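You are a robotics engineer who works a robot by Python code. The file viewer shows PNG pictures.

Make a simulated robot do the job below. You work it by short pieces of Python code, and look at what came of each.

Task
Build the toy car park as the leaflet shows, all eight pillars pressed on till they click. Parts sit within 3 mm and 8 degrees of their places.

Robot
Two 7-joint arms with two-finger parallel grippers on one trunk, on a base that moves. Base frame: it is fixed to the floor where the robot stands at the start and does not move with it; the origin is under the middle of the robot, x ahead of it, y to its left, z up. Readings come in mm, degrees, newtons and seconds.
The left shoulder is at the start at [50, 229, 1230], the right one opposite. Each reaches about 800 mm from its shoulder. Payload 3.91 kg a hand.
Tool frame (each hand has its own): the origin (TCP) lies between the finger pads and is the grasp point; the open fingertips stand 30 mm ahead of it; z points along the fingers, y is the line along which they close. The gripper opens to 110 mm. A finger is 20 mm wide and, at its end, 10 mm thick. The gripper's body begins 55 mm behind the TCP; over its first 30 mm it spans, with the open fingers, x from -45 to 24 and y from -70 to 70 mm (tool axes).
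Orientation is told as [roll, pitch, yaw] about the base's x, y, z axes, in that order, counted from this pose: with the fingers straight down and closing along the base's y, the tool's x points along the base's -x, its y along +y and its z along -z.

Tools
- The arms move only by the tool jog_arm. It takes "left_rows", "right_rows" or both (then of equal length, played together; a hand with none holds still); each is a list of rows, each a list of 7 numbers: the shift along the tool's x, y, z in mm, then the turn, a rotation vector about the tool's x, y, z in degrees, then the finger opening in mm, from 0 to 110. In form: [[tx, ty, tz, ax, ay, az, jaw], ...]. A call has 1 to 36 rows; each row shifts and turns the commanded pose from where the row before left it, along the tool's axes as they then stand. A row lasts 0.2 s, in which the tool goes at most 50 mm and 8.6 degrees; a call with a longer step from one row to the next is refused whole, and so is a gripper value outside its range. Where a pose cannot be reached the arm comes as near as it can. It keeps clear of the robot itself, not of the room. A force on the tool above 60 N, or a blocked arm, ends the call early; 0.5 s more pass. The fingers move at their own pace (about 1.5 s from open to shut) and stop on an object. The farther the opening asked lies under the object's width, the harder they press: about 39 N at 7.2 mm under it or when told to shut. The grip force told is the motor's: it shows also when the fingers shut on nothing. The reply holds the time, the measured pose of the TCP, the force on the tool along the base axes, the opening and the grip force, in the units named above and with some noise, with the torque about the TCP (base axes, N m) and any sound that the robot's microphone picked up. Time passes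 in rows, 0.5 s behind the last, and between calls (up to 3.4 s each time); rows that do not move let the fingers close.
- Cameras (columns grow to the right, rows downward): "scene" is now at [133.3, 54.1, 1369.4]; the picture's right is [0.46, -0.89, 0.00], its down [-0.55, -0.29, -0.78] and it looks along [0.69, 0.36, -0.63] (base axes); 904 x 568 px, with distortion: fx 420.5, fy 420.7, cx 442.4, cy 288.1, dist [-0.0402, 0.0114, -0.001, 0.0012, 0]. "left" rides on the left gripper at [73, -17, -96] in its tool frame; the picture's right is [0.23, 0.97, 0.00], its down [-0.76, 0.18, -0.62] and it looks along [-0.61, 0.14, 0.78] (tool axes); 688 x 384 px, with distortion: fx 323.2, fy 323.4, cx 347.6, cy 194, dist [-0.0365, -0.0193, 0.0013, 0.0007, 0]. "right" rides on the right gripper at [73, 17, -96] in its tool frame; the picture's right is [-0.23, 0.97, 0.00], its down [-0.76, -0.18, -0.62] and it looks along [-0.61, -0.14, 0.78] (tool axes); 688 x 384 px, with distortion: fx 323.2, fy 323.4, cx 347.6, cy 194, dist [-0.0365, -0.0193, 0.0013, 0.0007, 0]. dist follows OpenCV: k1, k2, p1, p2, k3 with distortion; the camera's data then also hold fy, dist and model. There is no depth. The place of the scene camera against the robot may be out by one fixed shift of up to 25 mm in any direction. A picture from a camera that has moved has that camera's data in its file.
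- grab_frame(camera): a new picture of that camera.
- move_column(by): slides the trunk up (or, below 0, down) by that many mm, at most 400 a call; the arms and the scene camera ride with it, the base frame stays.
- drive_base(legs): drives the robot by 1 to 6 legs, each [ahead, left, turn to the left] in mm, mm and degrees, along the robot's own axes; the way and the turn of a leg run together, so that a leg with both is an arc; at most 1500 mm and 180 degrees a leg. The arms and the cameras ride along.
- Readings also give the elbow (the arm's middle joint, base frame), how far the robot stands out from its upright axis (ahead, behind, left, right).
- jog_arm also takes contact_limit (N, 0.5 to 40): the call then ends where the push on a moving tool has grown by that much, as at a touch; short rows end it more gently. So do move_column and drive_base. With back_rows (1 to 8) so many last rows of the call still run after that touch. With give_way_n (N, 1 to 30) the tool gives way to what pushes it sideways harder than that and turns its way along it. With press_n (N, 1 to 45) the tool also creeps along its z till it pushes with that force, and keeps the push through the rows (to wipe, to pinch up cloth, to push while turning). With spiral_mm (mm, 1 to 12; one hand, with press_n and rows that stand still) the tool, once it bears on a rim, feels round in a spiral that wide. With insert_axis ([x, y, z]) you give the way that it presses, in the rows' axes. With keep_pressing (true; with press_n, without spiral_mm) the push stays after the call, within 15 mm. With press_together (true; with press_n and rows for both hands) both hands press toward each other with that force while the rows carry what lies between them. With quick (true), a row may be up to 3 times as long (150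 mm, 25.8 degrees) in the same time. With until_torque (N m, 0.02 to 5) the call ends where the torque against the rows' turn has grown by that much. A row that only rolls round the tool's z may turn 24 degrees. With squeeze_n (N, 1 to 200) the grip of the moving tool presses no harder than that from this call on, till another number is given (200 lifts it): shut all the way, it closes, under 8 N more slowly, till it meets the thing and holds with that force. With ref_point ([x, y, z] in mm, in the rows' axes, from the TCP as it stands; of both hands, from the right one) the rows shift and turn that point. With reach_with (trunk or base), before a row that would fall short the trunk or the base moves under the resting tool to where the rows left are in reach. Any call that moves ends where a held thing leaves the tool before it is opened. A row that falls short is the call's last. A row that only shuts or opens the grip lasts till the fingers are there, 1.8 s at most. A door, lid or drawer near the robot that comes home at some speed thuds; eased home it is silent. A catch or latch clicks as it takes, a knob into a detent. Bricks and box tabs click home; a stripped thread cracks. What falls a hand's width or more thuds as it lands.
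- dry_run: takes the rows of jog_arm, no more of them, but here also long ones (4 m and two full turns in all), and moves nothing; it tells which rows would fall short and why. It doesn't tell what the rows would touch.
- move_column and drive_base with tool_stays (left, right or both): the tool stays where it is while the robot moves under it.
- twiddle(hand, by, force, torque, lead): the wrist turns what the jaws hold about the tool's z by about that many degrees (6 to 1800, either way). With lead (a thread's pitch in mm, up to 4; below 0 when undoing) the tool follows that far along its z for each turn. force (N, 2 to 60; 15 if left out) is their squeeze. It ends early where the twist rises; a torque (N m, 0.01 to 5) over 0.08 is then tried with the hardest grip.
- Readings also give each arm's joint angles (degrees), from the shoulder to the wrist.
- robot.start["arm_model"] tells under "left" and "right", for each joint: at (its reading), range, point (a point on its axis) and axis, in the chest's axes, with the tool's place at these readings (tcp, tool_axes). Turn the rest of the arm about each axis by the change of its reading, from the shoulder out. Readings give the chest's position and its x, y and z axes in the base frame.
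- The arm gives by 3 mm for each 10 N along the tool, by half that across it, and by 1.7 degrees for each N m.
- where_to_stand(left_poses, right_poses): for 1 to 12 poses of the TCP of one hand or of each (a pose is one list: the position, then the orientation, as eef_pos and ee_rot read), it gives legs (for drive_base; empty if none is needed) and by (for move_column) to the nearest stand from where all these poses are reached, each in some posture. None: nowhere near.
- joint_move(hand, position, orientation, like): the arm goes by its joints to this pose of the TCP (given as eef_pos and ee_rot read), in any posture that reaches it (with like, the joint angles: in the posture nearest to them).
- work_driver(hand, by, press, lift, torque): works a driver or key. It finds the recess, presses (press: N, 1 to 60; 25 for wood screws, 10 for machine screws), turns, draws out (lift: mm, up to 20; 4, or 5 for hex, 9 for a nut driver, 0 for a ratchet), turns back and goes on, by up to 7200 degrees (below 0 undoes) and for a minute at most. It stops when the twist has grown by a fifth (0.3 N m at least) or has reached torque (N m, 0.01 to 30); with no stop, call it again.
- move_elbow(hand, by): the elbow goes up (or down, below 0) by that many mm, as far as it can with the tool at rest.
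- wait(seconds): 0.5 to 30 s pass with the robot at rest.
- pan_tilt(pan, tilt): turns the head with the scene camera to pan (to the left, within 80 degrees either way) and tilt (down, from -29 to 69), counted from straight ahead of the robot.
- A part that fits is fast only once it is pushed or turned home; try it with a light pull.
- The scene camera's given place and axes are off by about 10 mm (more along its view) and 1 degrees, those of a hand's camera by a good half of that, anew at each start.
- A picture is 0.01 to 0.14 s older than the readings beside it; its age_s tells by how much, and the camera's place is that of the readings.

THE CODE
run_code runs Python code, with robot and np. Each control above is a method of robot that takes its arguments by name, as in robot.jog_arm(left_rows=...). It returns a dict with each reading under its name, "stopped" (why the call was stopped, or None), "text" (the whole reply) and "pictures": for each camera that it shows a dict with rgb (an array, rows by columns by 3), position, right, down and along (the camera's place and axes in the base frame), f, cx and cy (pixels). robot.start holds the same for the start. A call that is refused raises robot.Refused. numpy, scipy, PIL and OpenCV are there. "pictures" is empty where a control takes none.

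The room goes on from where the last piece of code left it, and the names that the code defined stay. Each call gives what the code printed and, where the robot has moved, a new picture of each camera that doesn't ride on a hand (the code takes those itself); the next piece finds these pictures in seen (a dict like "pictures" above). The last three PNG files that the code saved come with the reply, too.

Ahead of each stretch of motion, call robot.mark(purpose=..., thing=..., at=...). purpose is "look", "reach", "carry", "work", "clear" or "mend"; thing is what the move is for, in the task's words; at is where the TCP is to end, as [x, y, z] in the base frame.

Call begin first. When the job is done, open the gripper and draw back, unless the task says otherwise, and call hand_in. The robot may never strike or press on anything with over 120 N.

Request:
begin()

```text
The code runs in /workdir/runs/start0.
time: 0.0
left_eef_pos: [367.4, 196.3, 1256.8]
left_ee_rot: [0.0, -0.1, 0.1]
left_contact_force: [-0.2, -0.5, -0.4]
left_ft_torque: [0.02, -0.03, 0.04]
left_width: 109.7
left_gripper_force: 0.1
left_joint angles: [144.0, 45.6, -114.6, 109.2, 128.9, -94.4, 57.1]
left_elbow: [192.9, 440.9, 1413.2]
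right_eef_pos: [405.0, -95.9, 1170.7]
right_ee_rot: [0.0, 0.0, 0.1]
right_contact_force: [0.9, -0.3, -0.2]
right_ft_torque: [0.0, -0.01, 0.03]
right_width: 110.1
right_gripper_force: 0.1
right_joint angles: [96.3, 30.4, -73.2, 105.5, -79.0, 107.6, -102.4]
right_elbow: [324.2, -369.0, 1265.5]
trunk travel left (down, up): [-450.0, 53.0]
robot x, y, heading: [0.3, 3.7, 0.2]
stands out: [450.0, 295.0, 507.0, 434.0]
chest position: [-0.3, 0.5, 1230.1]
chest axes: [[1.0, 0.0, 0.0], [0.0, 1.0, 0.0], [0.0, 0.0, 1.0]]
head pan, tilt: [27.5, 38.7]
at 0 s; pictures: scene
```

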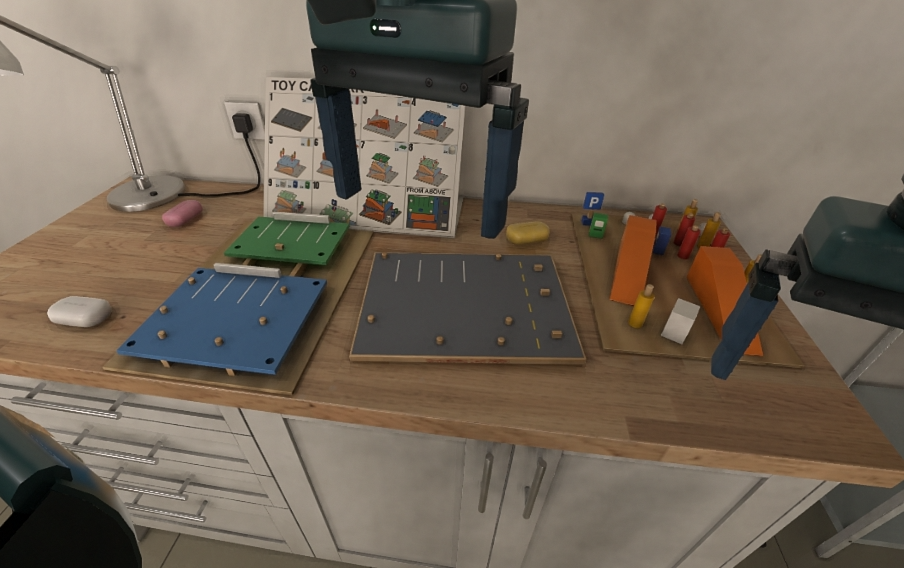

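```python
import numpy as np, cv2, json
from PIL import Image
print(robot.start.keys())
for k,v in robot.start.items():
    if k not in ('pictures','text'): print(k, v)
def save(rgb,name,crop=None,s=1):
    im=rgb if crop is None else rgb[crop[1]:crop[3],crop[0]:crop[2]]
    if s!=1: im=cv2.resize(im,None,fx=s,fy=s,interpolation=cv2.INTER_CUBIC)
    Image.fromarray(im).save(name)
P={}
for c in ['scene','left','right']:
    r=robot.grab_frame(camera=c)
    P[c]=r['pictures'][c]
    print({k:v for k,v in P[c].items() if k!='rgb'})
save(P['scene']['rgb'],'a.png',(250,60,480,250),5)
save(P['left']['rgb'],'b.png',None,2)
save(P['right']['rgb'],'c.png',None,2)
print([m for m in dir(robot) if not m.startswith('_')])
```

```text
dict_keys(['stopped', 'text', 'time', 'left_eef_pos', 'left_ee_rot', 'left_contact_force', 'left_ft_torque', 'left_width', 'left_gripper_force', 'left_joint angles', 'left_elbow', 'right_eef_pos', 'right_ee_rot', 'right_contact_force', 'right_ft_torque', 'right_width', 'right_gripper_force', 'right_joint angles', 'right_elbow', 'trunk travel left (down, up)', 'robot x, y, heading', 'stands out', 'chest position', 'chest axes', 'head pan, tilt', 'pictures', 'arm_model'])
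stopped None
time 0.0
left_eef_pos [367.4, 196.3, 1256.8]
left_ee_rot [0.0, -0.1, 0.1]
left_contact_force [-0.2, -0.5, -0.4]
left_ft_torque [0.02, -0.03, 0.04]
left_width 109.7
left_gripper_force 0.1
left_joint angles [144.0, 45.6, -114.6, 109.2, 128.9, -94.4, 57.1]
left_elbow [192.9, 440.9, 1413.2]
right_eef_pos [405.0, -95.9, 1170.7]
right_ee_rot [0.0, 0.0, 0.1]
right_contact_force [0.9, -0.3, -0.2]
right_ft_torque [0.0, -0.01, 0.03]
right_width 110.1
right_gripper_force 0.1
right_joint angles [96.3, 30.4, -73.2, 105.5, -79.0, 107.6, -102.4]
right_elbow [324.2, -369.0, 1265.5]
trunk travel left (down, up) [-450.0, 53.0]
robot x, y, heading [0.3, 3.7, 0.2]
stands out [450.0, 295.0, 507.0, 434.0]
chest position [-0.3, 0.5, 1230.1]
chest axes [[1.0, 0.0, 0.0], [0.0, 1.0, 0.0], [0.0, 0.0, 1.0]]
head pan, tilt [27.5, 38.7]
arm_model {'left': {'at': [143.96, 45.6, -114.63, 109.22, 128.91, -94.42, 57.05], 'range': [[-66.0, 170.0], [-23.0, 147.0], [-147.0, 147.0], [2.0, 144.0], [-164.0, 164.0], [-115.0, 115.0], [-172.0, 172.0]], 'point': [[50.0, 164.6, 0.0], [50.0, 229.0, 0.0], [88.3, 295.4, 52.6], [192.0, 437.8, 181.0], [256.7, 366.8, 201.0], [367.6, 196.3, 216.9], [367.6, 196.3, 161.9]], 'axis': [[0.0, -1.0, 0.0], [-0.8086, 0.0, 0.5884], [-0.4117, -0.7145, -0.5657], [0.5598, 0.2916, -0.7756], [-0.5435, 0.8358, -0.0781], [-0.8383, -0.5452, -0.0002], [-0.0007, 0.0007, 1.0]], 'slides': [False, False, False, False, False, False, False], 'tcp': [367.7, 196.2, 26.9], 'tool_axes': [[-1.0, -0.0016, -0.0007], [-0.0016, 1.0, -0.0007], [0.0007, -0.0007, -1.0]]}, 'right': {'at': [96.26, 30.45, -73.23, 105.46, -79.02, 107.6, -102.44], 'range': [[-66.0, 170.0], [-23.0, 147.0], [-147.0, 147.0], [2.0, 144.0], [-164.0, 164.0], [-115.0, 115.0], [-172.0, 172.0]], 'point': [[50.0, -164.6, 0.0],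 [50.0, -229.0, 0.0], [129.7, -276.1, 8.7], [324.7, -369.6, 35.9], [363.4, -285.6, 68.6], [405.4, -95.8, 130.3], [405.4, -95.7, 75.3]], 'axis': [[0.0, -1.0, 0.0], [0.109, 0.0, -0.994], [0.857, -0.5067, 0.094], [-0.2497, -0.2488, 0.9358], [0.2061, 0.9306, 0.3024], [-0.9764, 0.2161, 0.0003], [-0.0003, 0.0001, -1.0]], 'slides': [False, False, False, False, False, False, False], 'tcp': [405.4, -95.7, -59.7], 'tool_axes': [[-1.0, 0.0007, 0.0003], [0.0007, 1.0, 0.0001], [-0.0003, 0.0001, -1.0]]}}
{'position': array([ 133.3,   54.1, 1369.4]), 'right': array([ 0.4615, -0.8872,  0.    ]), 'down': array([-0.5547, -0.2885, -0.7804]), 'along': array([ 0.6923,  0.3601, -0.6253]), 'f': 420.5, 'cx': 442.4, 'cy': 288.1, 'fy': 420.7, 'dist': array([-0.0402,  0.0114, -0.001 ,  0.0012,  0.    ]), 'model': 'radial', 'age_s': 0.102}
{'position': array([ 294.6,  179.2, 1352.4]), 'right': array([-0.2281,  0.9736, -0.0022]), 'down': array([0.7605, 0.1796, 0.624 ]), 'along': array([ 0.608 ,  0.1407, -0.7814]), 'f': 323.2, 'cx': 347.6, 'cy': 194.0, 'fy': 323.4, 'dist': array([-0.0365, -0.0193,  0.0013,  0.0007,  0.    ]), 'model': 'radial', 'age_s': 0.077}
{'position': array([ 332.8,  -78.5, 1266.5]), 'right': array([2.293e-01, 9.734e-01, 3.000e-04]), 'down': array([ 0.7612, -0.1795,  0.6231]), 'along': array([ 0.6066, -0.1426, -0.7821]), 'f': 323.2, 'cx': 347.6, 'cy': 194.0, 'fy': 323.4, 'dist': array([-0.0365, -0.0193,  0.0013,  0.0007,  0.    ]), 'model': 'radial', 'age_s': 0.078}
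['Refused', 'start']
at 0 s; pictures: a.png, b.png, c.png
```

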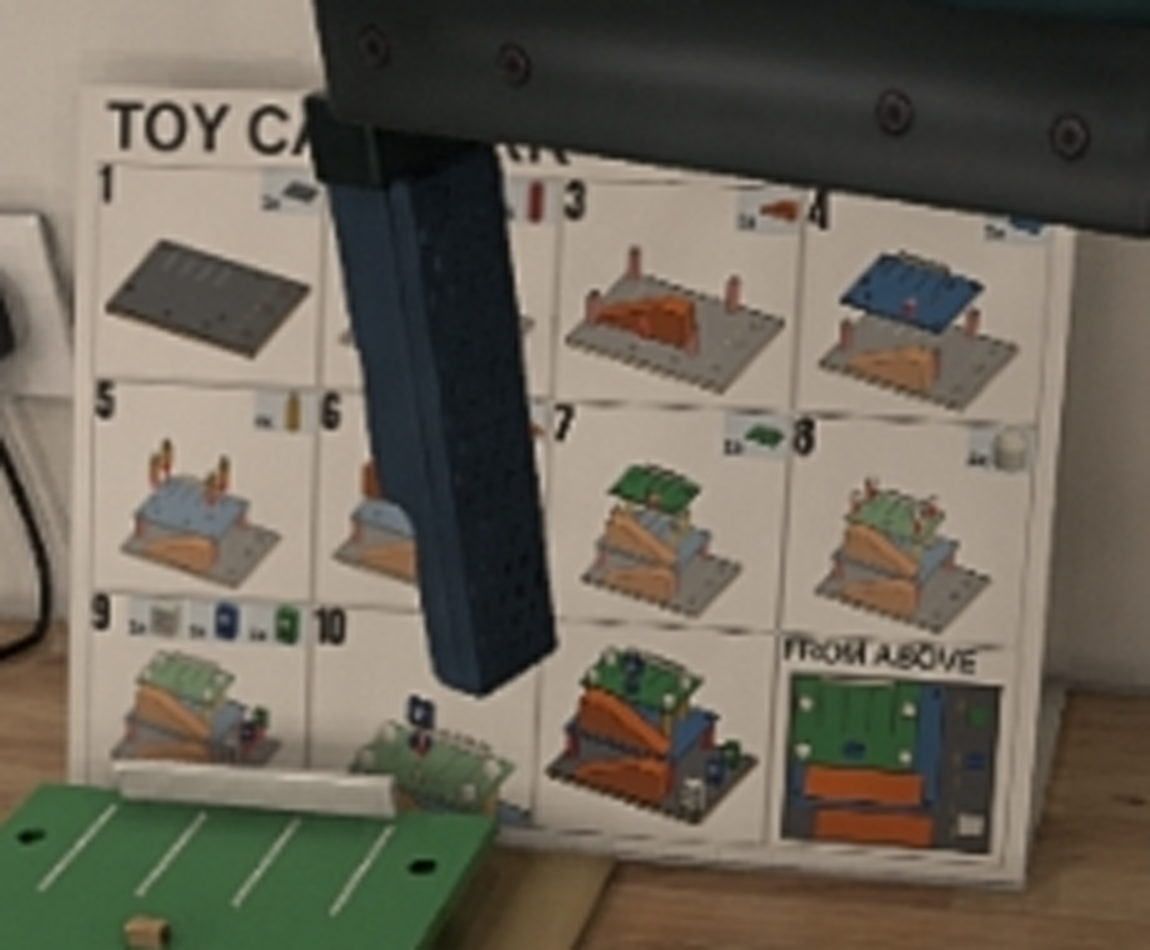

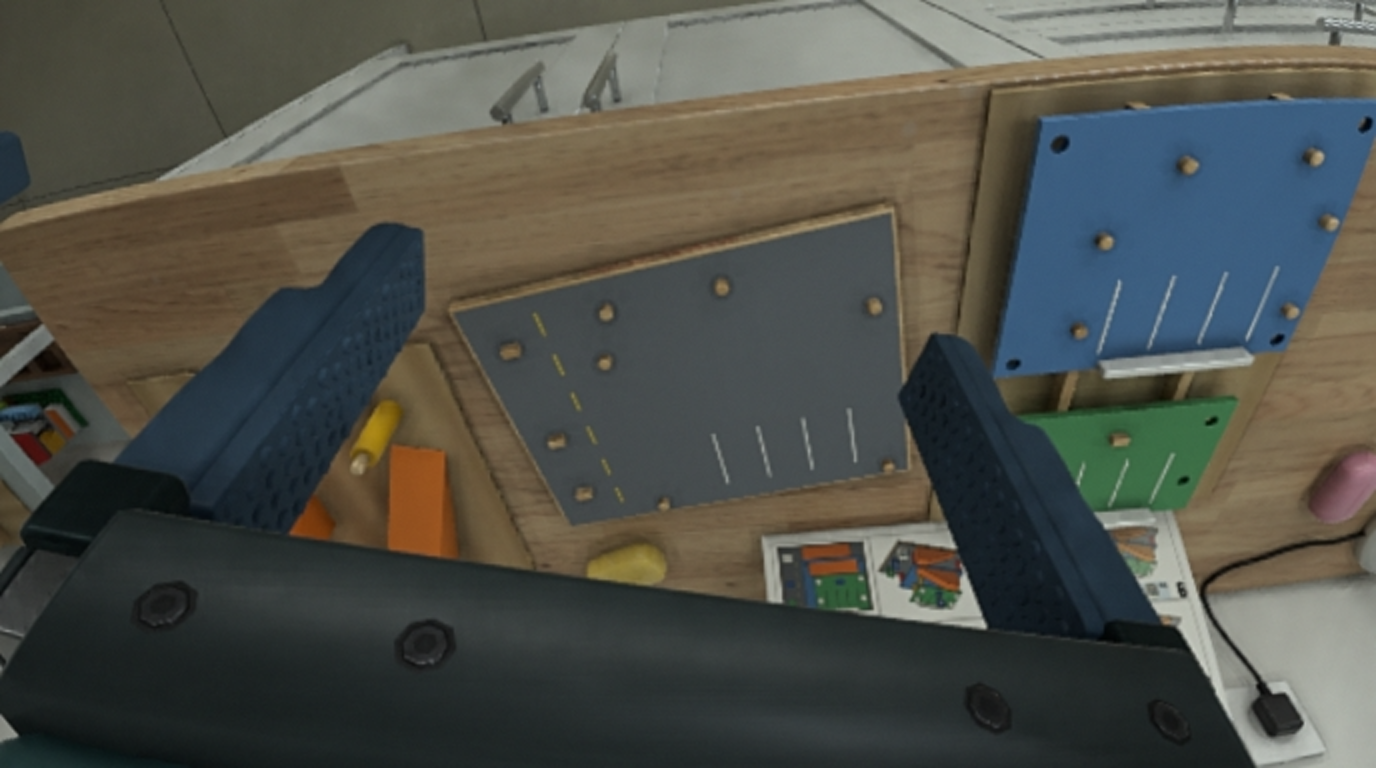

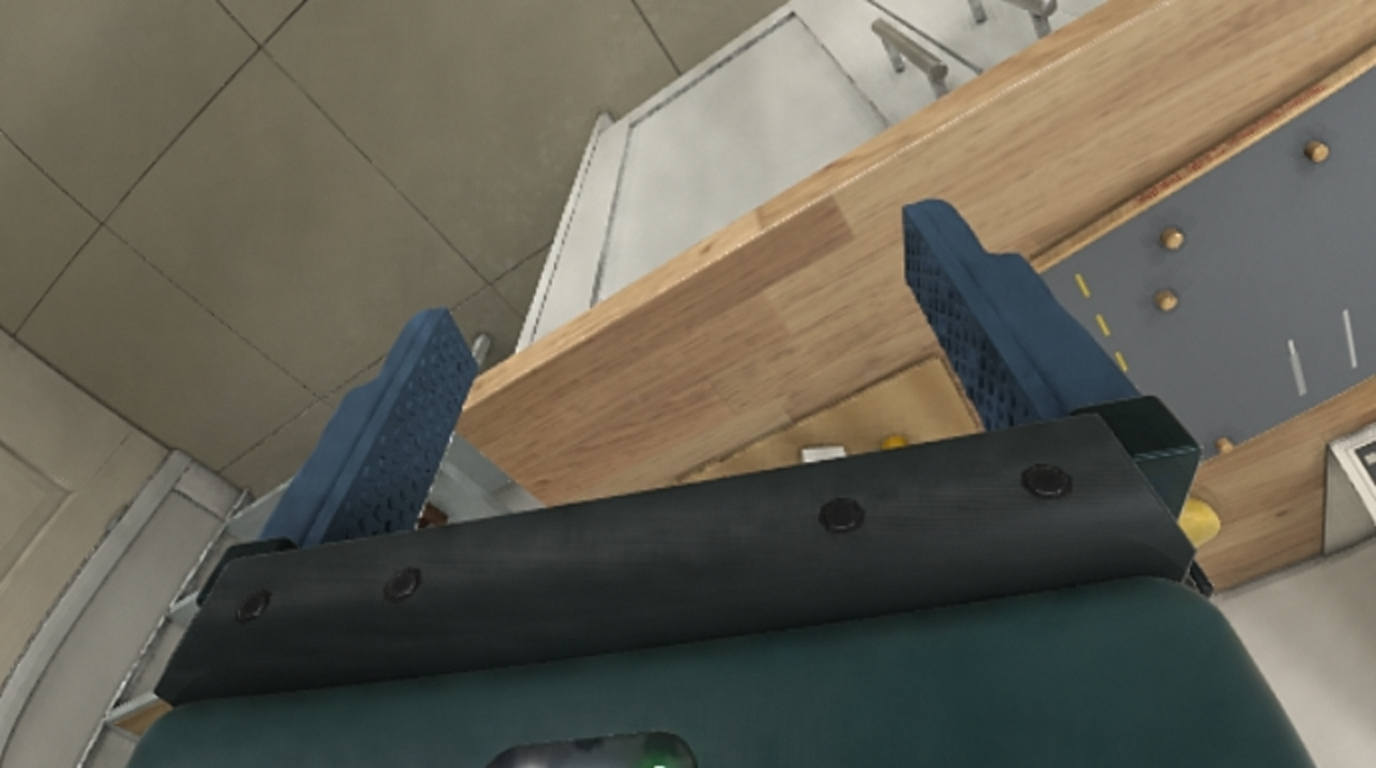

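```python
def grab(c,n=4):
    ims=[];ps=[]
    for i in range(n):
        p=robot.grab_frame(camera=c)['pictures'][c]
        ims.append(p['rgb'].astype(np.float32)); ps.append(p)
    q=dict(ps[-1]); q['rgb']=np.clip(np.mean(ims,0)+0.5,0,255).astype(np.uint8)
    for k in ['position','right','down','along']:
        q[k]=np.mean([p[k] for p in ps],0)
    return q
S0=grab('scene',8); L0=grab('left',6); R0=grab('right',6)
save(S0['rgb'],'a.png',(560,170,820,380),5)
save(S0['rgb'],'b.png',(330,230,610,380),5)
save(S0['rgb'],'c.png',(90,200,390,400),4)
```

```text
at 0 s; pictures: a.png, b.png, c.png
```

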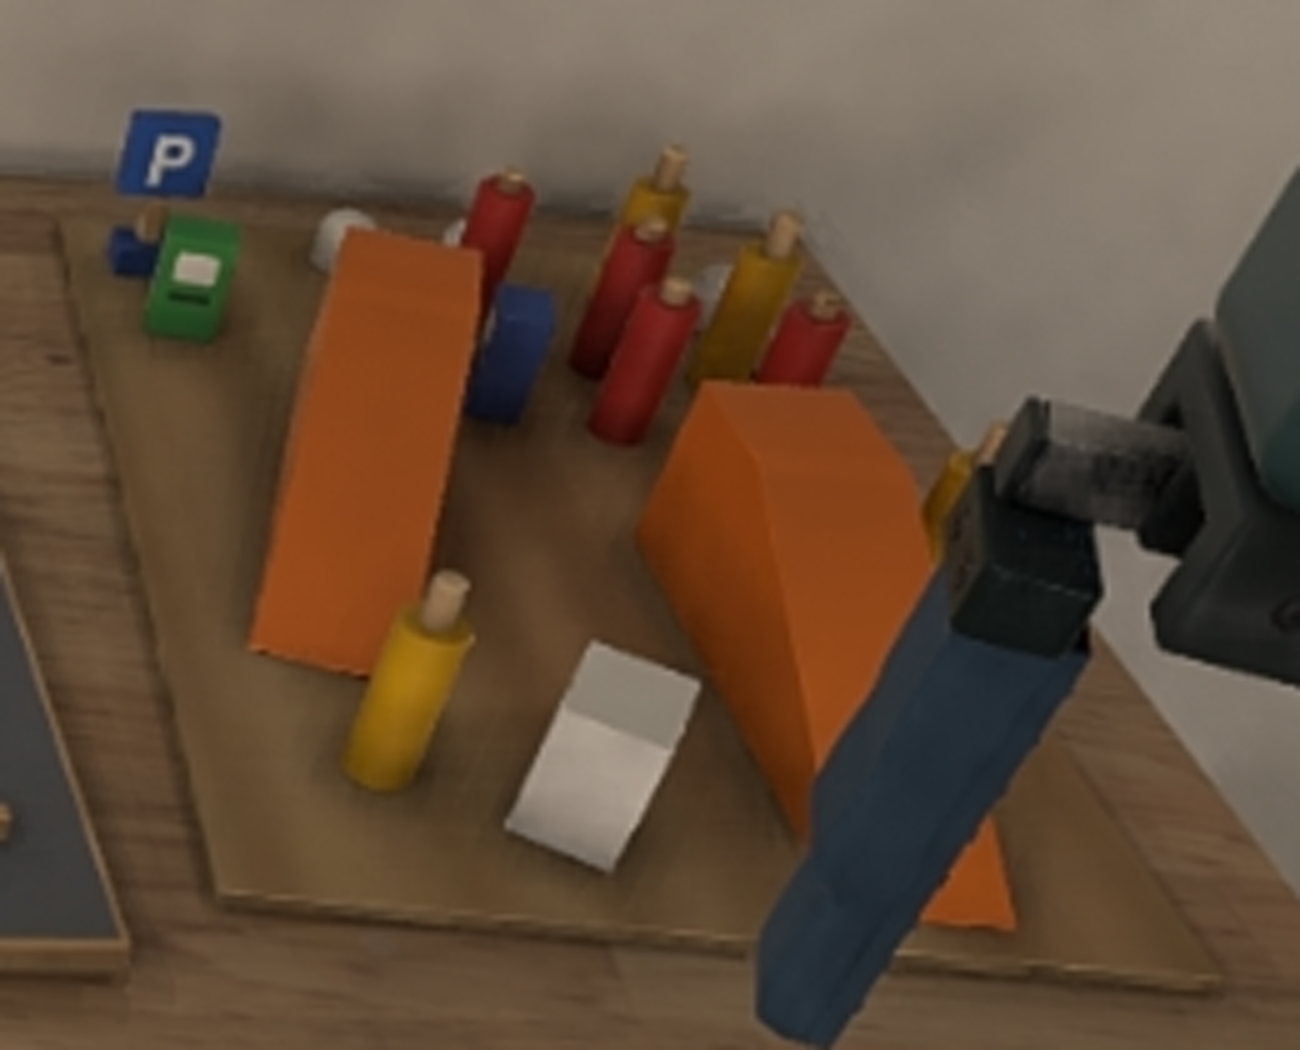

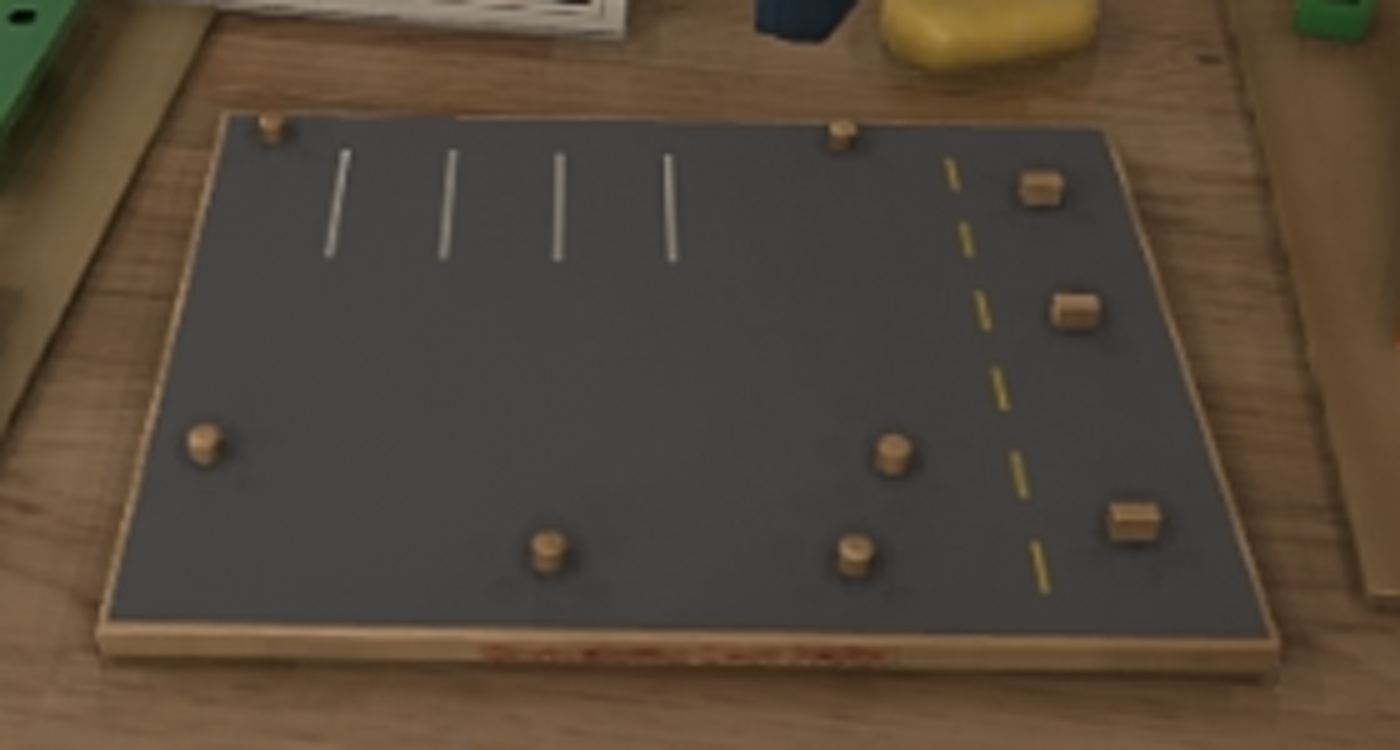

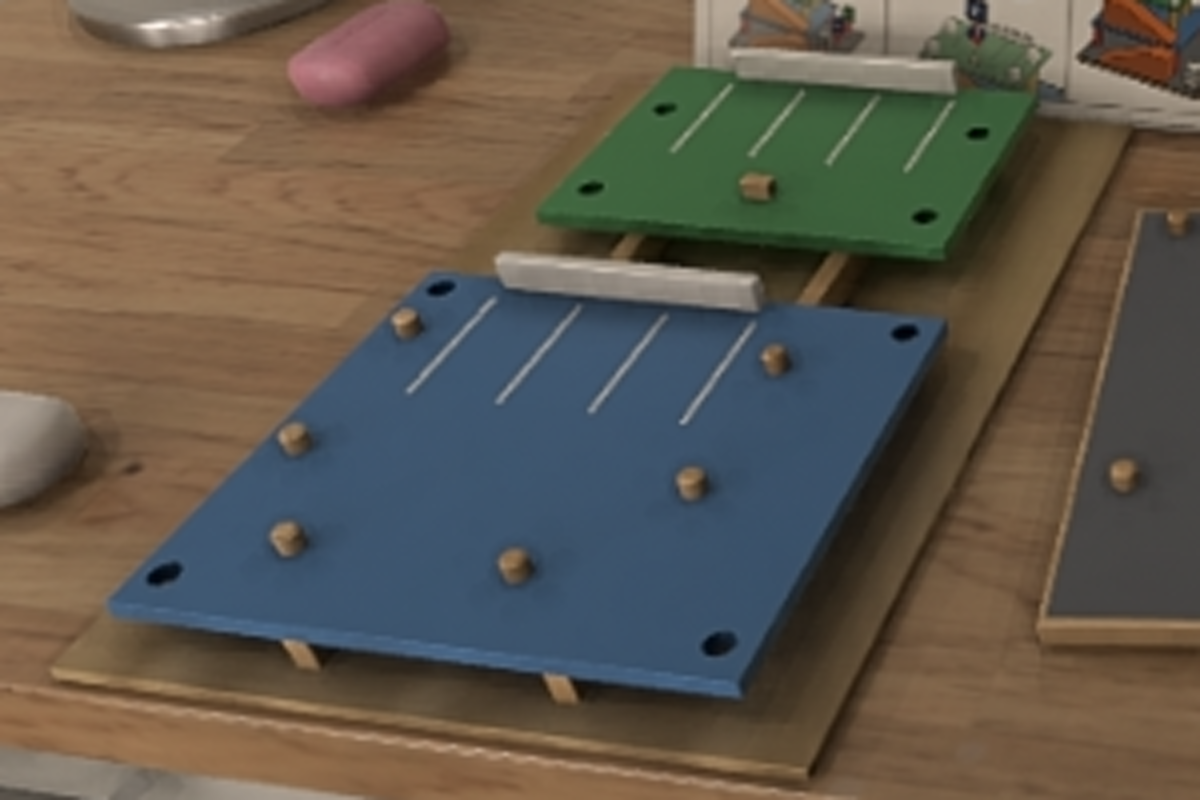

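```python
from scipy.spatial.transform import Rotation as Rot
from scipy.optimize import least_squares
np.set_printoptions(precision=1,suppress=True,linewidth=160)
def camR(p):
    R=np.array([p['right'],p['down'],p['along']]).T
    u,s,vt=np.linalg.svd(R); return u@vt
def Kof(p): return np.array([[p['f'],0,p['cx']],[0,p['fy'],p['cy']],[0,0,1.]])
def ray(p,uv):
    x=cv2.undistortPointsIter(np.array([[uv]],float),Kof(p),np.array(p['dist']),None,None,(3,50,1e-10))[0,0]
    d=camR(p)@np.array([x[0],x[1],1.]); return np.array(p['position'],float),d/np.linalg.norm(d)
def proj(p,X):
    X=np.atleast_2d(X).astype(float); c=(X-p['position'])@camR(p)
    x=c[:,0]/c[:,2];y=c[:,1]/c[:,2];k1,k2,p1,p2,k3=p['dist'];r2=x*x+y*y
    g=1+k1*r2+k2*r2*r2
    xd=x*g+2*p1*x*y+p2*(r2+2*x*x); yd=y*g+p1*(r2+2*y*y)+2*p2*x*y
    return np.stack([p['f']*xd+p['cx'],p['fy']*yd+p['cy']],1)
def onz(p,uv,z):
    o,d=ray(p,uv); return o+d*(z-o[2])/d[2]
def tri(obs):
    A=np.zeros((3,3));b=np.zeros(3);rs=[ray(p,uv) for p,uv in obs]
    for o,d in rs:
        M=np.eye(3)-np.outer(d,d);A+=M;b+=M@o
    X=np.linalg.solve(A,b)
    return X,[np.linalg.norm(np.cross(X-o,d)) for o,d in rs]
def c2(x,y,crop,s): return ((x+.5)/s-.5+crop[0],(y+.5)/s-.5+crop[1])
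cb=(330,230)
pts={'FL':((204,437),(875,305)),'ramp1':((549,545),(722,286)),'ramp2':((856,549),(606,312)),'FR':((893,447),(604,362)),'BR':((843,128),(664,503)),'BL':((271,122),(889,466)),
'cFL':((97,625),(892,204)),'cFR':((1278,640),(449,302)),'cBR':((1107,127),(571,525)),'cBL':((222,114),(909,470))}
for k,(a,b) in pts.items():
    print(k,*tri([(S0,c2(*a,cb,5)),(L0,c2(*b,(0,0),2))]))
for k,b in {'ramp1':(1317,151),'ramp2':(1173,238),'FR':(1166,300)}.items():
    print(k,*tri([(S0,c2(*pts[k][0],cb,5)),(R0,c2(*b,(0,0),2))]),*tri([(L0,c2(*pts[k][1],(0,0),2)),(R0,c2(*b,(0,0),2))]))
```

```text
FL [514.8 376.  921.6] [np.float64(3.739065136046889), np.float64(3.7390651360467126)]
ramp1 [523.4 256.6 923.7] [np.float64(5.084814238629313), np.float64(5.084814238629222)]
ramp2 [563.9 175.1 925.2] [np.float64(5.891558794545547), np.float64(5.891558794545359)]
FR [609.8 180.6 926.7] [np.float64(6.408089085605877), np.float64(6.408089085605866)]
BR [769.8 261.5 923.9] [np.float64(5.323455321187202), np.float64(5.323455321187295)]
BL [686.5 466.2 909.9] [np.float64(3.953463150740181), np.float64(3.953463150740062)]
cFL [434.5 355.5 923.2] [np.float64(4.493617931904687), np.float64(4.493617931904711)]
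cFR [579.5  56.9 930.2] [np.float64(4.8037025299339495), np.float64(4.803702529934061)]
cBR [834.8 175.9 913.8] [np.float64(6.585133912809933), np.float64(6.5851339128099635)]
cBL [696.7 496.4 898.5] [np.float64(5.085815158764774), np.float64(5.085815158764565)]
ramp1 [534.5 267.  895.9] [np.float64(7.390492891811578), np.float64(7.390492891811733)] [531.4 256.1 902.5] [np.float64(6.508478669572749), np.float64(6.508478669572878)]
ramp2 [576.6 182.  897. ] [np.float64(6.675143592304391), np.float64(6.675143592304508)] [571.4 171.  908.1] [np.float64(7.354920711447304), np.float64(7.354920711447448)]
FR [627.5 188.9 894.4] [np.float64(7.105429303694879), np.float64(7.105429303695011)] [620.  176.6 907.6] [np.float64(8.409270540757273), np.float64(8.409270540757074)]
at 0 s; pictures: none, as the robot has not moved
```

```python
th=np.radians(26);U=np.array([np.cos(th),np.sin(th),0]);V=np.array([-np.sin(th),np.cos(th),0])
def uv(X): return np.array([X@U,X@V,X[2]])
for k,p in {'edgeL':(0,360),'edgeM':(450,424),'edgeR':(900,474),'backR':(720,216),'backM':(540,205),'leafBR':(455,237),'trayFL':(604,350),'trayFR':(803,367),'trayBL':(572,213),'dtFL':(103,370),'dtFR':(292,393)}.items():
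    print(k,uv(onz(S0,p,900)))
for k,(a,b) in pts.items(): print(k,uv(onz(S0,c2(*a,cb,5),912 if k[0]=='c' else 920)))
ca=(560,170)
for k,a in {'Y1':(382,765),'R1':(617,425),'R2':(595,360),'Y2':(720,375),'blue':(495,410),'green':(180,325),'sign':(135,265),'cap':(340,260),'booth':(570,820),'rampA_low':(310,660),'rampB_lowR':(1013,927),'rampB_highL':(637,535)}.items():
    print(k,uv(onz(S0,c2(*a,ca,5),903)))
def W(u,v,z): return u*U+v*V+np.array([0,0,z])
for poses in [[W(620,130,980),W(820,130,980),W(620,-130,980),W(820,-130,980)],[W(900,-450,980)],[W(900,-450,980),W(820,130,980)]]:
    r=robot.where_to_stand(right_poses=[list(map(float,p))+[0,0,26] for p in poses]); print(r['text'])
```

```text
edgeL [536.7 671.  900. ]
edgeM [452.1 -11.5 900. ]
edgeR [ 393.1 -539.9  900. ]
backR [1011.4 -628.9  900. ]
backM [1050.7 -218.4  900. ]
leafBR [901.7 -16.7 900. ]
trayFL [ 585.4 -243.2  900. ]
trayFR [ 556.3 -530.   900. ]
trayBL [1013.7 -286.4  900. ]
dtFL [523.8 498.1 900. ]
dtFR [493.9 205.6 900. ]
FL [628.4 116.3 920. ]
ramp1 [584.    6.1 920. ]
ramp2 [584.7 -85.1 920. ]
FR [ 629.5 -100.4  920. ]
BR [806.5 -98.4 920. ]
BL [805.1 118.9 920. ]
cFL [555.7 137.1 912. ]
cFR [ 558.6 -205.8  912. ]
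cBR [ 821.8 -202.2  912. ]
cBL [821.9 141.1 912. ]
Y1 [ 644.  -310.3  903. ]
R1 [ 844.  -470.9  903. ]
R2 [ 892.4 -482.1  903. ]
Y2 [ 882.4 -530.   903. ]
blue [ 853.4 -425.5  903. ]
green [ 914.8 -314.5  903. ]
sign [ 965.1 -307.6  903. ]
cap [ 972.5 -400.9  903. ]
booth [ 619.8 -362.   903. ]
rampA_low [ 696.2 -302.8  903. ]
rampB_lowR [ 576.5 -479.   903. ]
rampB_highL [ 770.8 -447.6  903. ]
legs: [[75.0, 300.0, 0.0], [0.0, 0.0, 60.0]]
by: 0.0
legs: [[300.0, -300.0, 0.0], [0.0, 0.0, 90.0]]
by: 0.0
legs: None
by: None
at 0 s; pictures: scene
```

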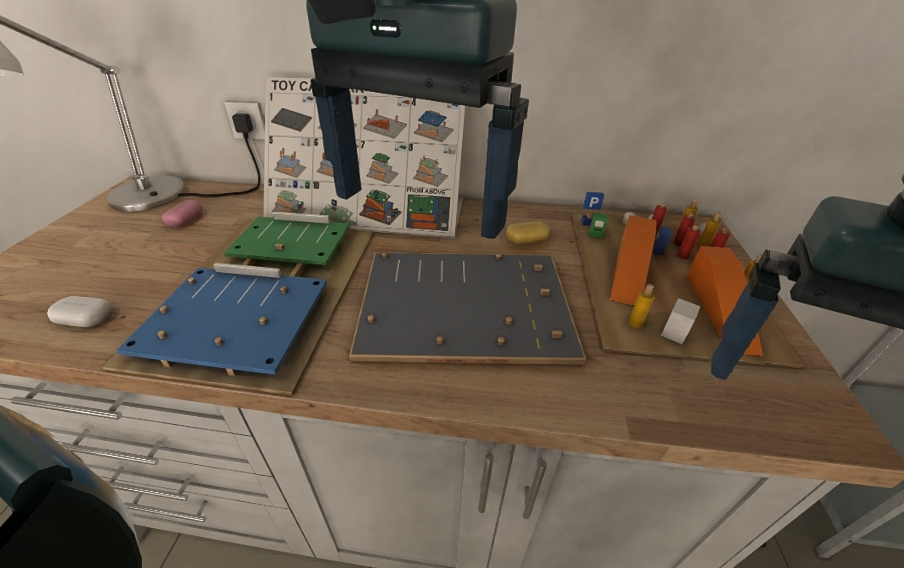

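```python
import time
thc=np.radians(19.2);A_=np.array([np.cos(thc),np.sin(thc),0]);B_=np.array([-np.sin(thc),np.cos(thc),0])
def ab(X): X=np.array(X,float); return np.array([X[:2]@A_[:2],X[:2]@B_[:2],X[2] if len(X)>2 else 0])
def C(a,b,z): return a*A_+b*B_+np.array([0,0,z])
print([ab(onz(S0,p,900)) for p in [(0,360),(450,424),(900,474)]])
t=time.time()
for a in [880,940,1000]:
  for b in [-400,-250,-100,50,200]:
    r=robot.where_to_stand(right_poses=[list(map(float,C(a,b,980)))+[0,0,19]])
    L=r['legs']
    if L:
        print(a,b,L,r['by'],ab([L[0][0],L[0][1]])[:2], sum(l[2] for l in L)-19.2)
    else: print(a,b,L)
print(time.time()-t)
```

```text
[array([453.5, 729.8, 900. ]), array([450.3,  42.2, 900. ]), array([ 454.3, -489.5,  900. ])]
880 -400 [[300.0, -300.0, 0.0], [0.0, 0.0, 90.0]] 0.0 [ 184.7 -382. ] 70.8
880 -250 [[225.0, -150.0, 0.0], [0.0, 0.0, 90.0]] 0.0 [ 163.2 -215.7] 70.8
880 -100 [[150.0, 75.0, 0.0], [0.0, 0.0, 90.0]] 0.0 [166.3  21.5] 70.8
880 50 [[150.0, 75.0, 0.0], [0.0, 0.0, 90.0]] 0.0 [166.3  21.5] 70.8
880 200 [[75.0, 300.0, 0.0], [0.0, 0.0, 90.0]] 0.0 [169.5 258.6] 70.8
940 -400 [[300.0, -300.0, 0.0], [0.0, 0.0, 90.0]] 0.0 [ 184.7 -382. ] 70.8
940 -250 [[225.0, -150.0, 0.0], [0.0, 0.0, 90.0]] 0.0 [ 163.2 -215.7] 70.8
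940 -100 [[150.0, 75.0, 0.0], [0.0, 0.0, 90.0]] 0.0 [166.3  21.5] 70.8
940 50 [[150.0, 75.0, 0.0], [0.0, 0.0, 90.0]] 0.0 [166.3  21.5] 70.8
940 200 [[75.0, 300.0, 0.0], [0.0, 0.0, 90.0]] 0.0 [169.5 258.6] 70.8
1000 -400 None
1000 -250 None
1000 -100 None
1000 50 None
1000 200 None
3.2069199085235596
at 0 s; pictures: scene
```

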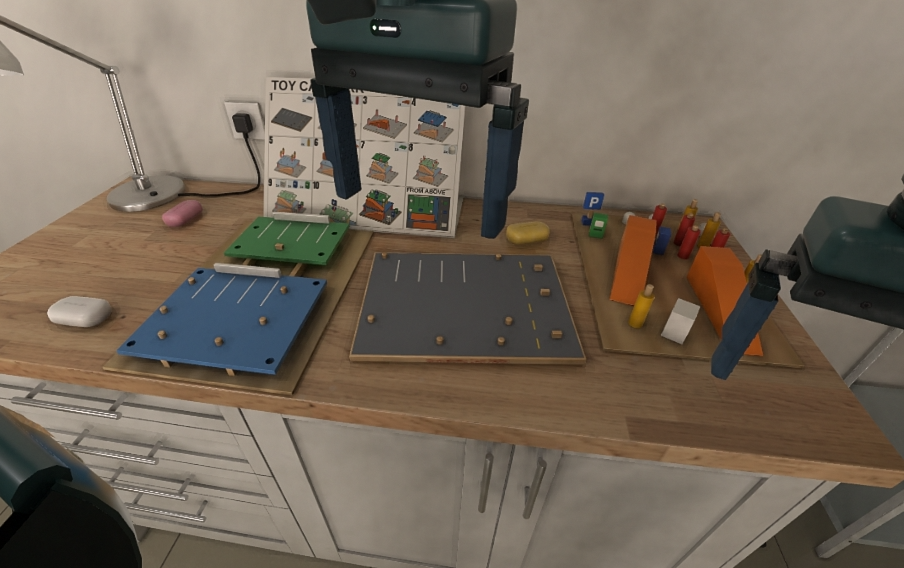

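```python
res=set()
for hand in ['right_poses','left_poses']:
 for a in [720,770,820,860,900]:
  for b in [-500,-400,-300,-200,-100,0,100,200,300,400]:
    r=robot.where_to_stand(**{hand:[list(map(float,C(a,b,980)))+[0,0,19]]})
    L=r['legs']
    if L:
        try: res.add((round(sum(l[2] for l in L)-19.2),round(ab([L[0][0],L[0][1]])[0]),round(ab([L[0][0],L[0][1]])[1]),len(L)))
        except Exception as e: print(L)
print(sorted(res))
AM=robot.start['arm_model']
R0t=np.diag([-1.,1,-1])
def rpy2R(rpy): return Rot.from_euler('xyz',rpy,degrees=True).as_matrix()@R0t
def R2rpy(R): return Rot.from_matrix(R@R0t.T).as_euler('xyz',degrees=True)
def rod(a,t):
    K=np.array([[0,-a[2],a[1]],[a[2],0,-a[0]],[-a[1],a[0],0]]); return np.eye(3)+np.sin(t)*K+(1-np.cos(t))*K@K
def fk(h,q,full=False):
    m=AM[h];R=np.eye(3);t=np.zeros(3);P=[];Ax=[]
    for i in range(7):
        a=np.array(m['axis'][i]);a/=np.linalg.norm(a);p=np.array(m['point'][i])
        P.append(R@p+t);Ax.append(R@a)
        Ri=rod(a,np.radians(q[i]-m['at'][i])); t=R@(p-Ri@p)+t; R=R@Ri
    X=R@np.array(m['tcp'])+t; Rt=R@np.array(m['tool_axes']).T
    return (X,Rt,np.array(P),np.array(Ax)) if full else (X,Rt)
for h in ['left','right']:
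    X,Rt,P_,Ax=fk(h,np.zeros(7),True); print(h,X,Rt,P_,Ax,sep='\n')
```

```text
[(-79, 163, -216, 2), (-79, 166, 21, 2), (-79, 169, 259, 2), (-79, 185, -382, 2), (-49, 138, -286, 2), (-49, 142, -49, 2), (-49, 163, -216, 2), (-49, 166, 21, 2), (-49, 169, 259, 2), (-49, 185, -382, 2), (-34, 142, -49, 2), (-34, 160, -453, 2), (-34, 163, -216, 2), (-34, 166, 21, 2), (-34, 169, 259, 2), (-34, 185, -382, 2), (-19, 120, 117, 1), (-19, 142, -49, 1), (-19, 163, -216, 1), (-19, 166, 21, 1), (-19, 185, -382, 1), (-19, 345, -835, 1), (11, 145, 188, 2), (11, 163, -216, 2), (11, 166, 21, 2), (11, 169, 259, 2), (41, 95, 46, 2), (41, 117, -120, 2), (41, 142, -49, 2), (41, 145, 188, 2), (41, 163, -216, 2), (41, 166, 21, 2), (41, 169, 259, 2), (41, 185, -382, 2), (71, 142, -49, 2), (71, 145, 188, 2), (71, 163, -216, 2), (71, 166, 21, 2), (71, 169, 259, 2), (71, 185, -382, 2)]
left
[  49.8  229.1 -800.1]
[[-1. -0. -0.]
 [-0.  1.  0.]
 [ 0.  0. -1.]]
[[  50.   164.6    0. ]
 [  50.   229.     0. ]
 [  50.   229.   -93. ]
 [  69.9  229.  -310. ]
 [  49.9  229.  -406.1]
 [  49.9  229.1 -610.1]
 [  49.8  229.1 -665.1]]
[[ 0. -1.  0.]
 [ 1.  0. -0.]
 [ 0. -0.  1.]
 [-0. -1. -0.]
 [ 0. -0.  1.]
 [ 0. -1. -0.]
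 [ 0. -0.  1.]]
right
[  49.8 -229.  -800. ]
[[-1. -0. -0.]
 [-0.  1.  0.]
 [ 0.  0. -1.]]
[[  50.  -164.6    0. ]
 [  50.  -229.     0. ]
 [  50.  -229.   -93. ]
 [  69.9 -229.  -310. ]
 [  49.9 -229.  -406.1]
 [  49.9 -229.  -610. ]
 [  49.8 -229.  -665. ]]
[[ 0. -1.  0.]
 [-1.  0.  0.]
 [-0.  0. -1.]
 [-0. -1. -0.]
 [-0.  0. -1.]
 [ 0. -1. -0.]
 [-0.  0. -1.]]
at 0 s; pictures: scene
```

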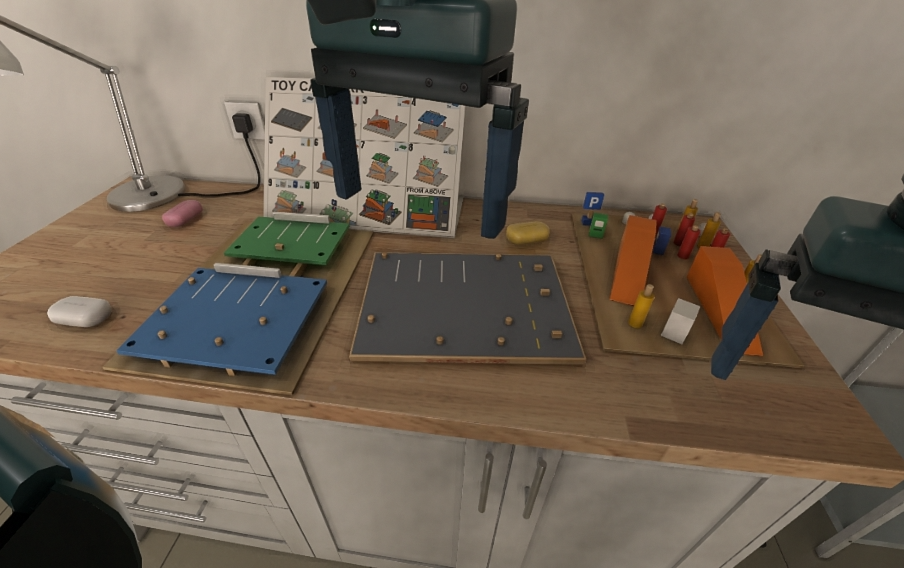

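```python
LOG=[]
last=dict(robot.start)
def rec(r):
    global last
    last=r; LOG.append({k:v for k,v in r.items() if k!='pictures'}); return r
def brief(r,h='right'):
    print('t',r['time'],'stop',r['stopped'],'| pos',r[h+'_eef_pos'],'rot',r[h+'_ee_rot'],'F',r[h+'_contact_force'],'T',r[h+'_ft_torque'],'w',r[h+'_width'],'g',r[h+'_gripper_force'],'q',r[h+'_joint angles'],'elb',r[h+'_elbow'])
def arc_leg(cur,goal):
    d=np.array(goal[:2])-np.array(cur[:2]); h=np.radians(cur[2]); t=np.radians(goal[2]-cur[2])
    d=np.array([[np.cos(h),np.sin(h)],[-np.sin(h),np.cos(h)]])@d
    if abs(t)>1e-4:
        M=np.array([[np.sin(t),-(1-np.cos(t))],[1-np.cos(t),np.sin(t)]])/t; d=np.linalg.solve(M,d)
    return [float(d[0]),float(d[1]),float(np.degrees(t))]
g=C(110,-70,0)
leg=arc_leg([0,0,0],[g[0],g[1],39]);print(g,leg)
robot.mark(purpose='reach',thing='red pillar (stand at the counter)',at=[float(x) for x in C(524,-21,1170)])
r=rec(robot.drive_base(legs=[leg])); print(r['text'])
```

```text
[126.9 -29.9   0. ] [111.7773885655895, -71.95609517679402, 39.0]
time: 2.3
left_eef_pos: [288.5, 354.0, 1257.3]
left_ee_rot: [-0.1, -0.1, 39.2]
left_contact_force: [-0.2, 0.1, 0.0]
left_ft_torque: [-0.01, 0.02, -0.02]
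left_width: 109.7
left_gripper_force: 0.0
left_joint angles: [144.0, 45.6, -114.6, 109.2, 128.9, -94.4, 57.0]
left_elbow: [-0.4, 430.9, 1410.5]
right_eef_pos: [502.4, 151.3, 1170.0]
right_ee_rot: [0.0, 0.0, 39.0]
right_contact_force: [0.1, -0.1, 0.4]
right_ft_torque: [-0.03, -0.03, 0.02]
right_width: 110.1
right_gripper_force: 0.1
right_joint angles: [96.3, 30.4, -73.2, 105.4, -79.0, 107.6, -102.4]
right_elbow: [611.7, -112.2, 1265.1]
trunk travel left (down, up): [-450.0, 53.0]
robot x, y, heading: [124.2, -32.4, 39.0]
stands out: [450.0, 295.0, 507.0, 433.0]
chest position: [127.8, -31.3, 1230.3]
chest axes: [[0.7771, 0.6294, 0.0002], [-0.6294, 0.7771, 0.0], [-0.0001, -0.0001, 1.0]]
head pan, tilt: [27.5, 38.7]
at 2 s; pictures: scene
```

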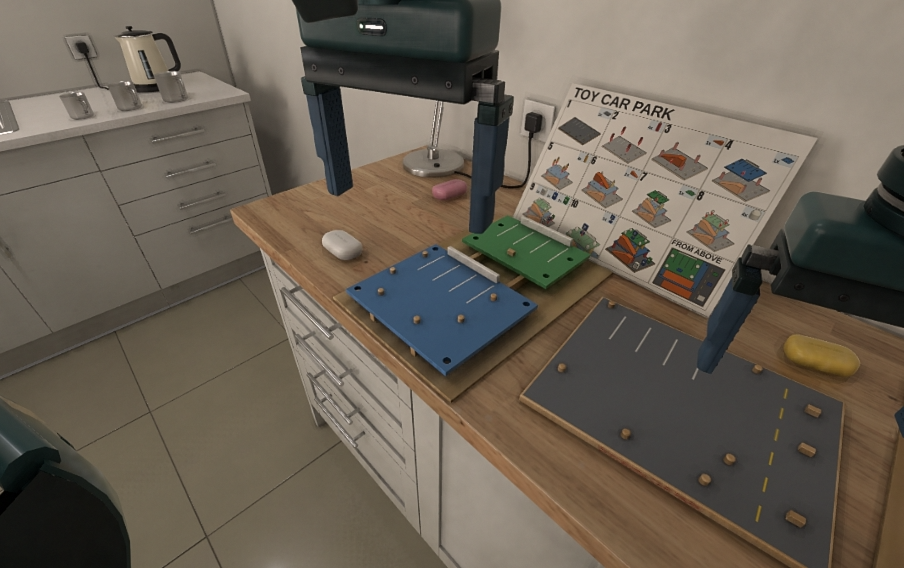

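```python
S1=grab('scene',12); L1=grab('left',6); R1=grab('right',6)
q=np.float32([[572,83],[818,137],[704,317],[512,228]])
Hh=cv2.getPerspectiveTransform(q,np.float32([[0,0],[1400,0],[1400,1150],[0,1150]]))
im=cv2.warpPerspective(S1['rgb'],Hh,(1400,1150),flags=cv2.INTER_LANCZOS4)
im=np.clip(im*1.3,0,255).astype(np.uint8)
save(im,'a.png')
save(L1['rgb'],'b.png',None,2);save(R1['rgb'],'c.png',None,2)
```

```text
at 2 s; pictures: a.png, b.png, c.png
```

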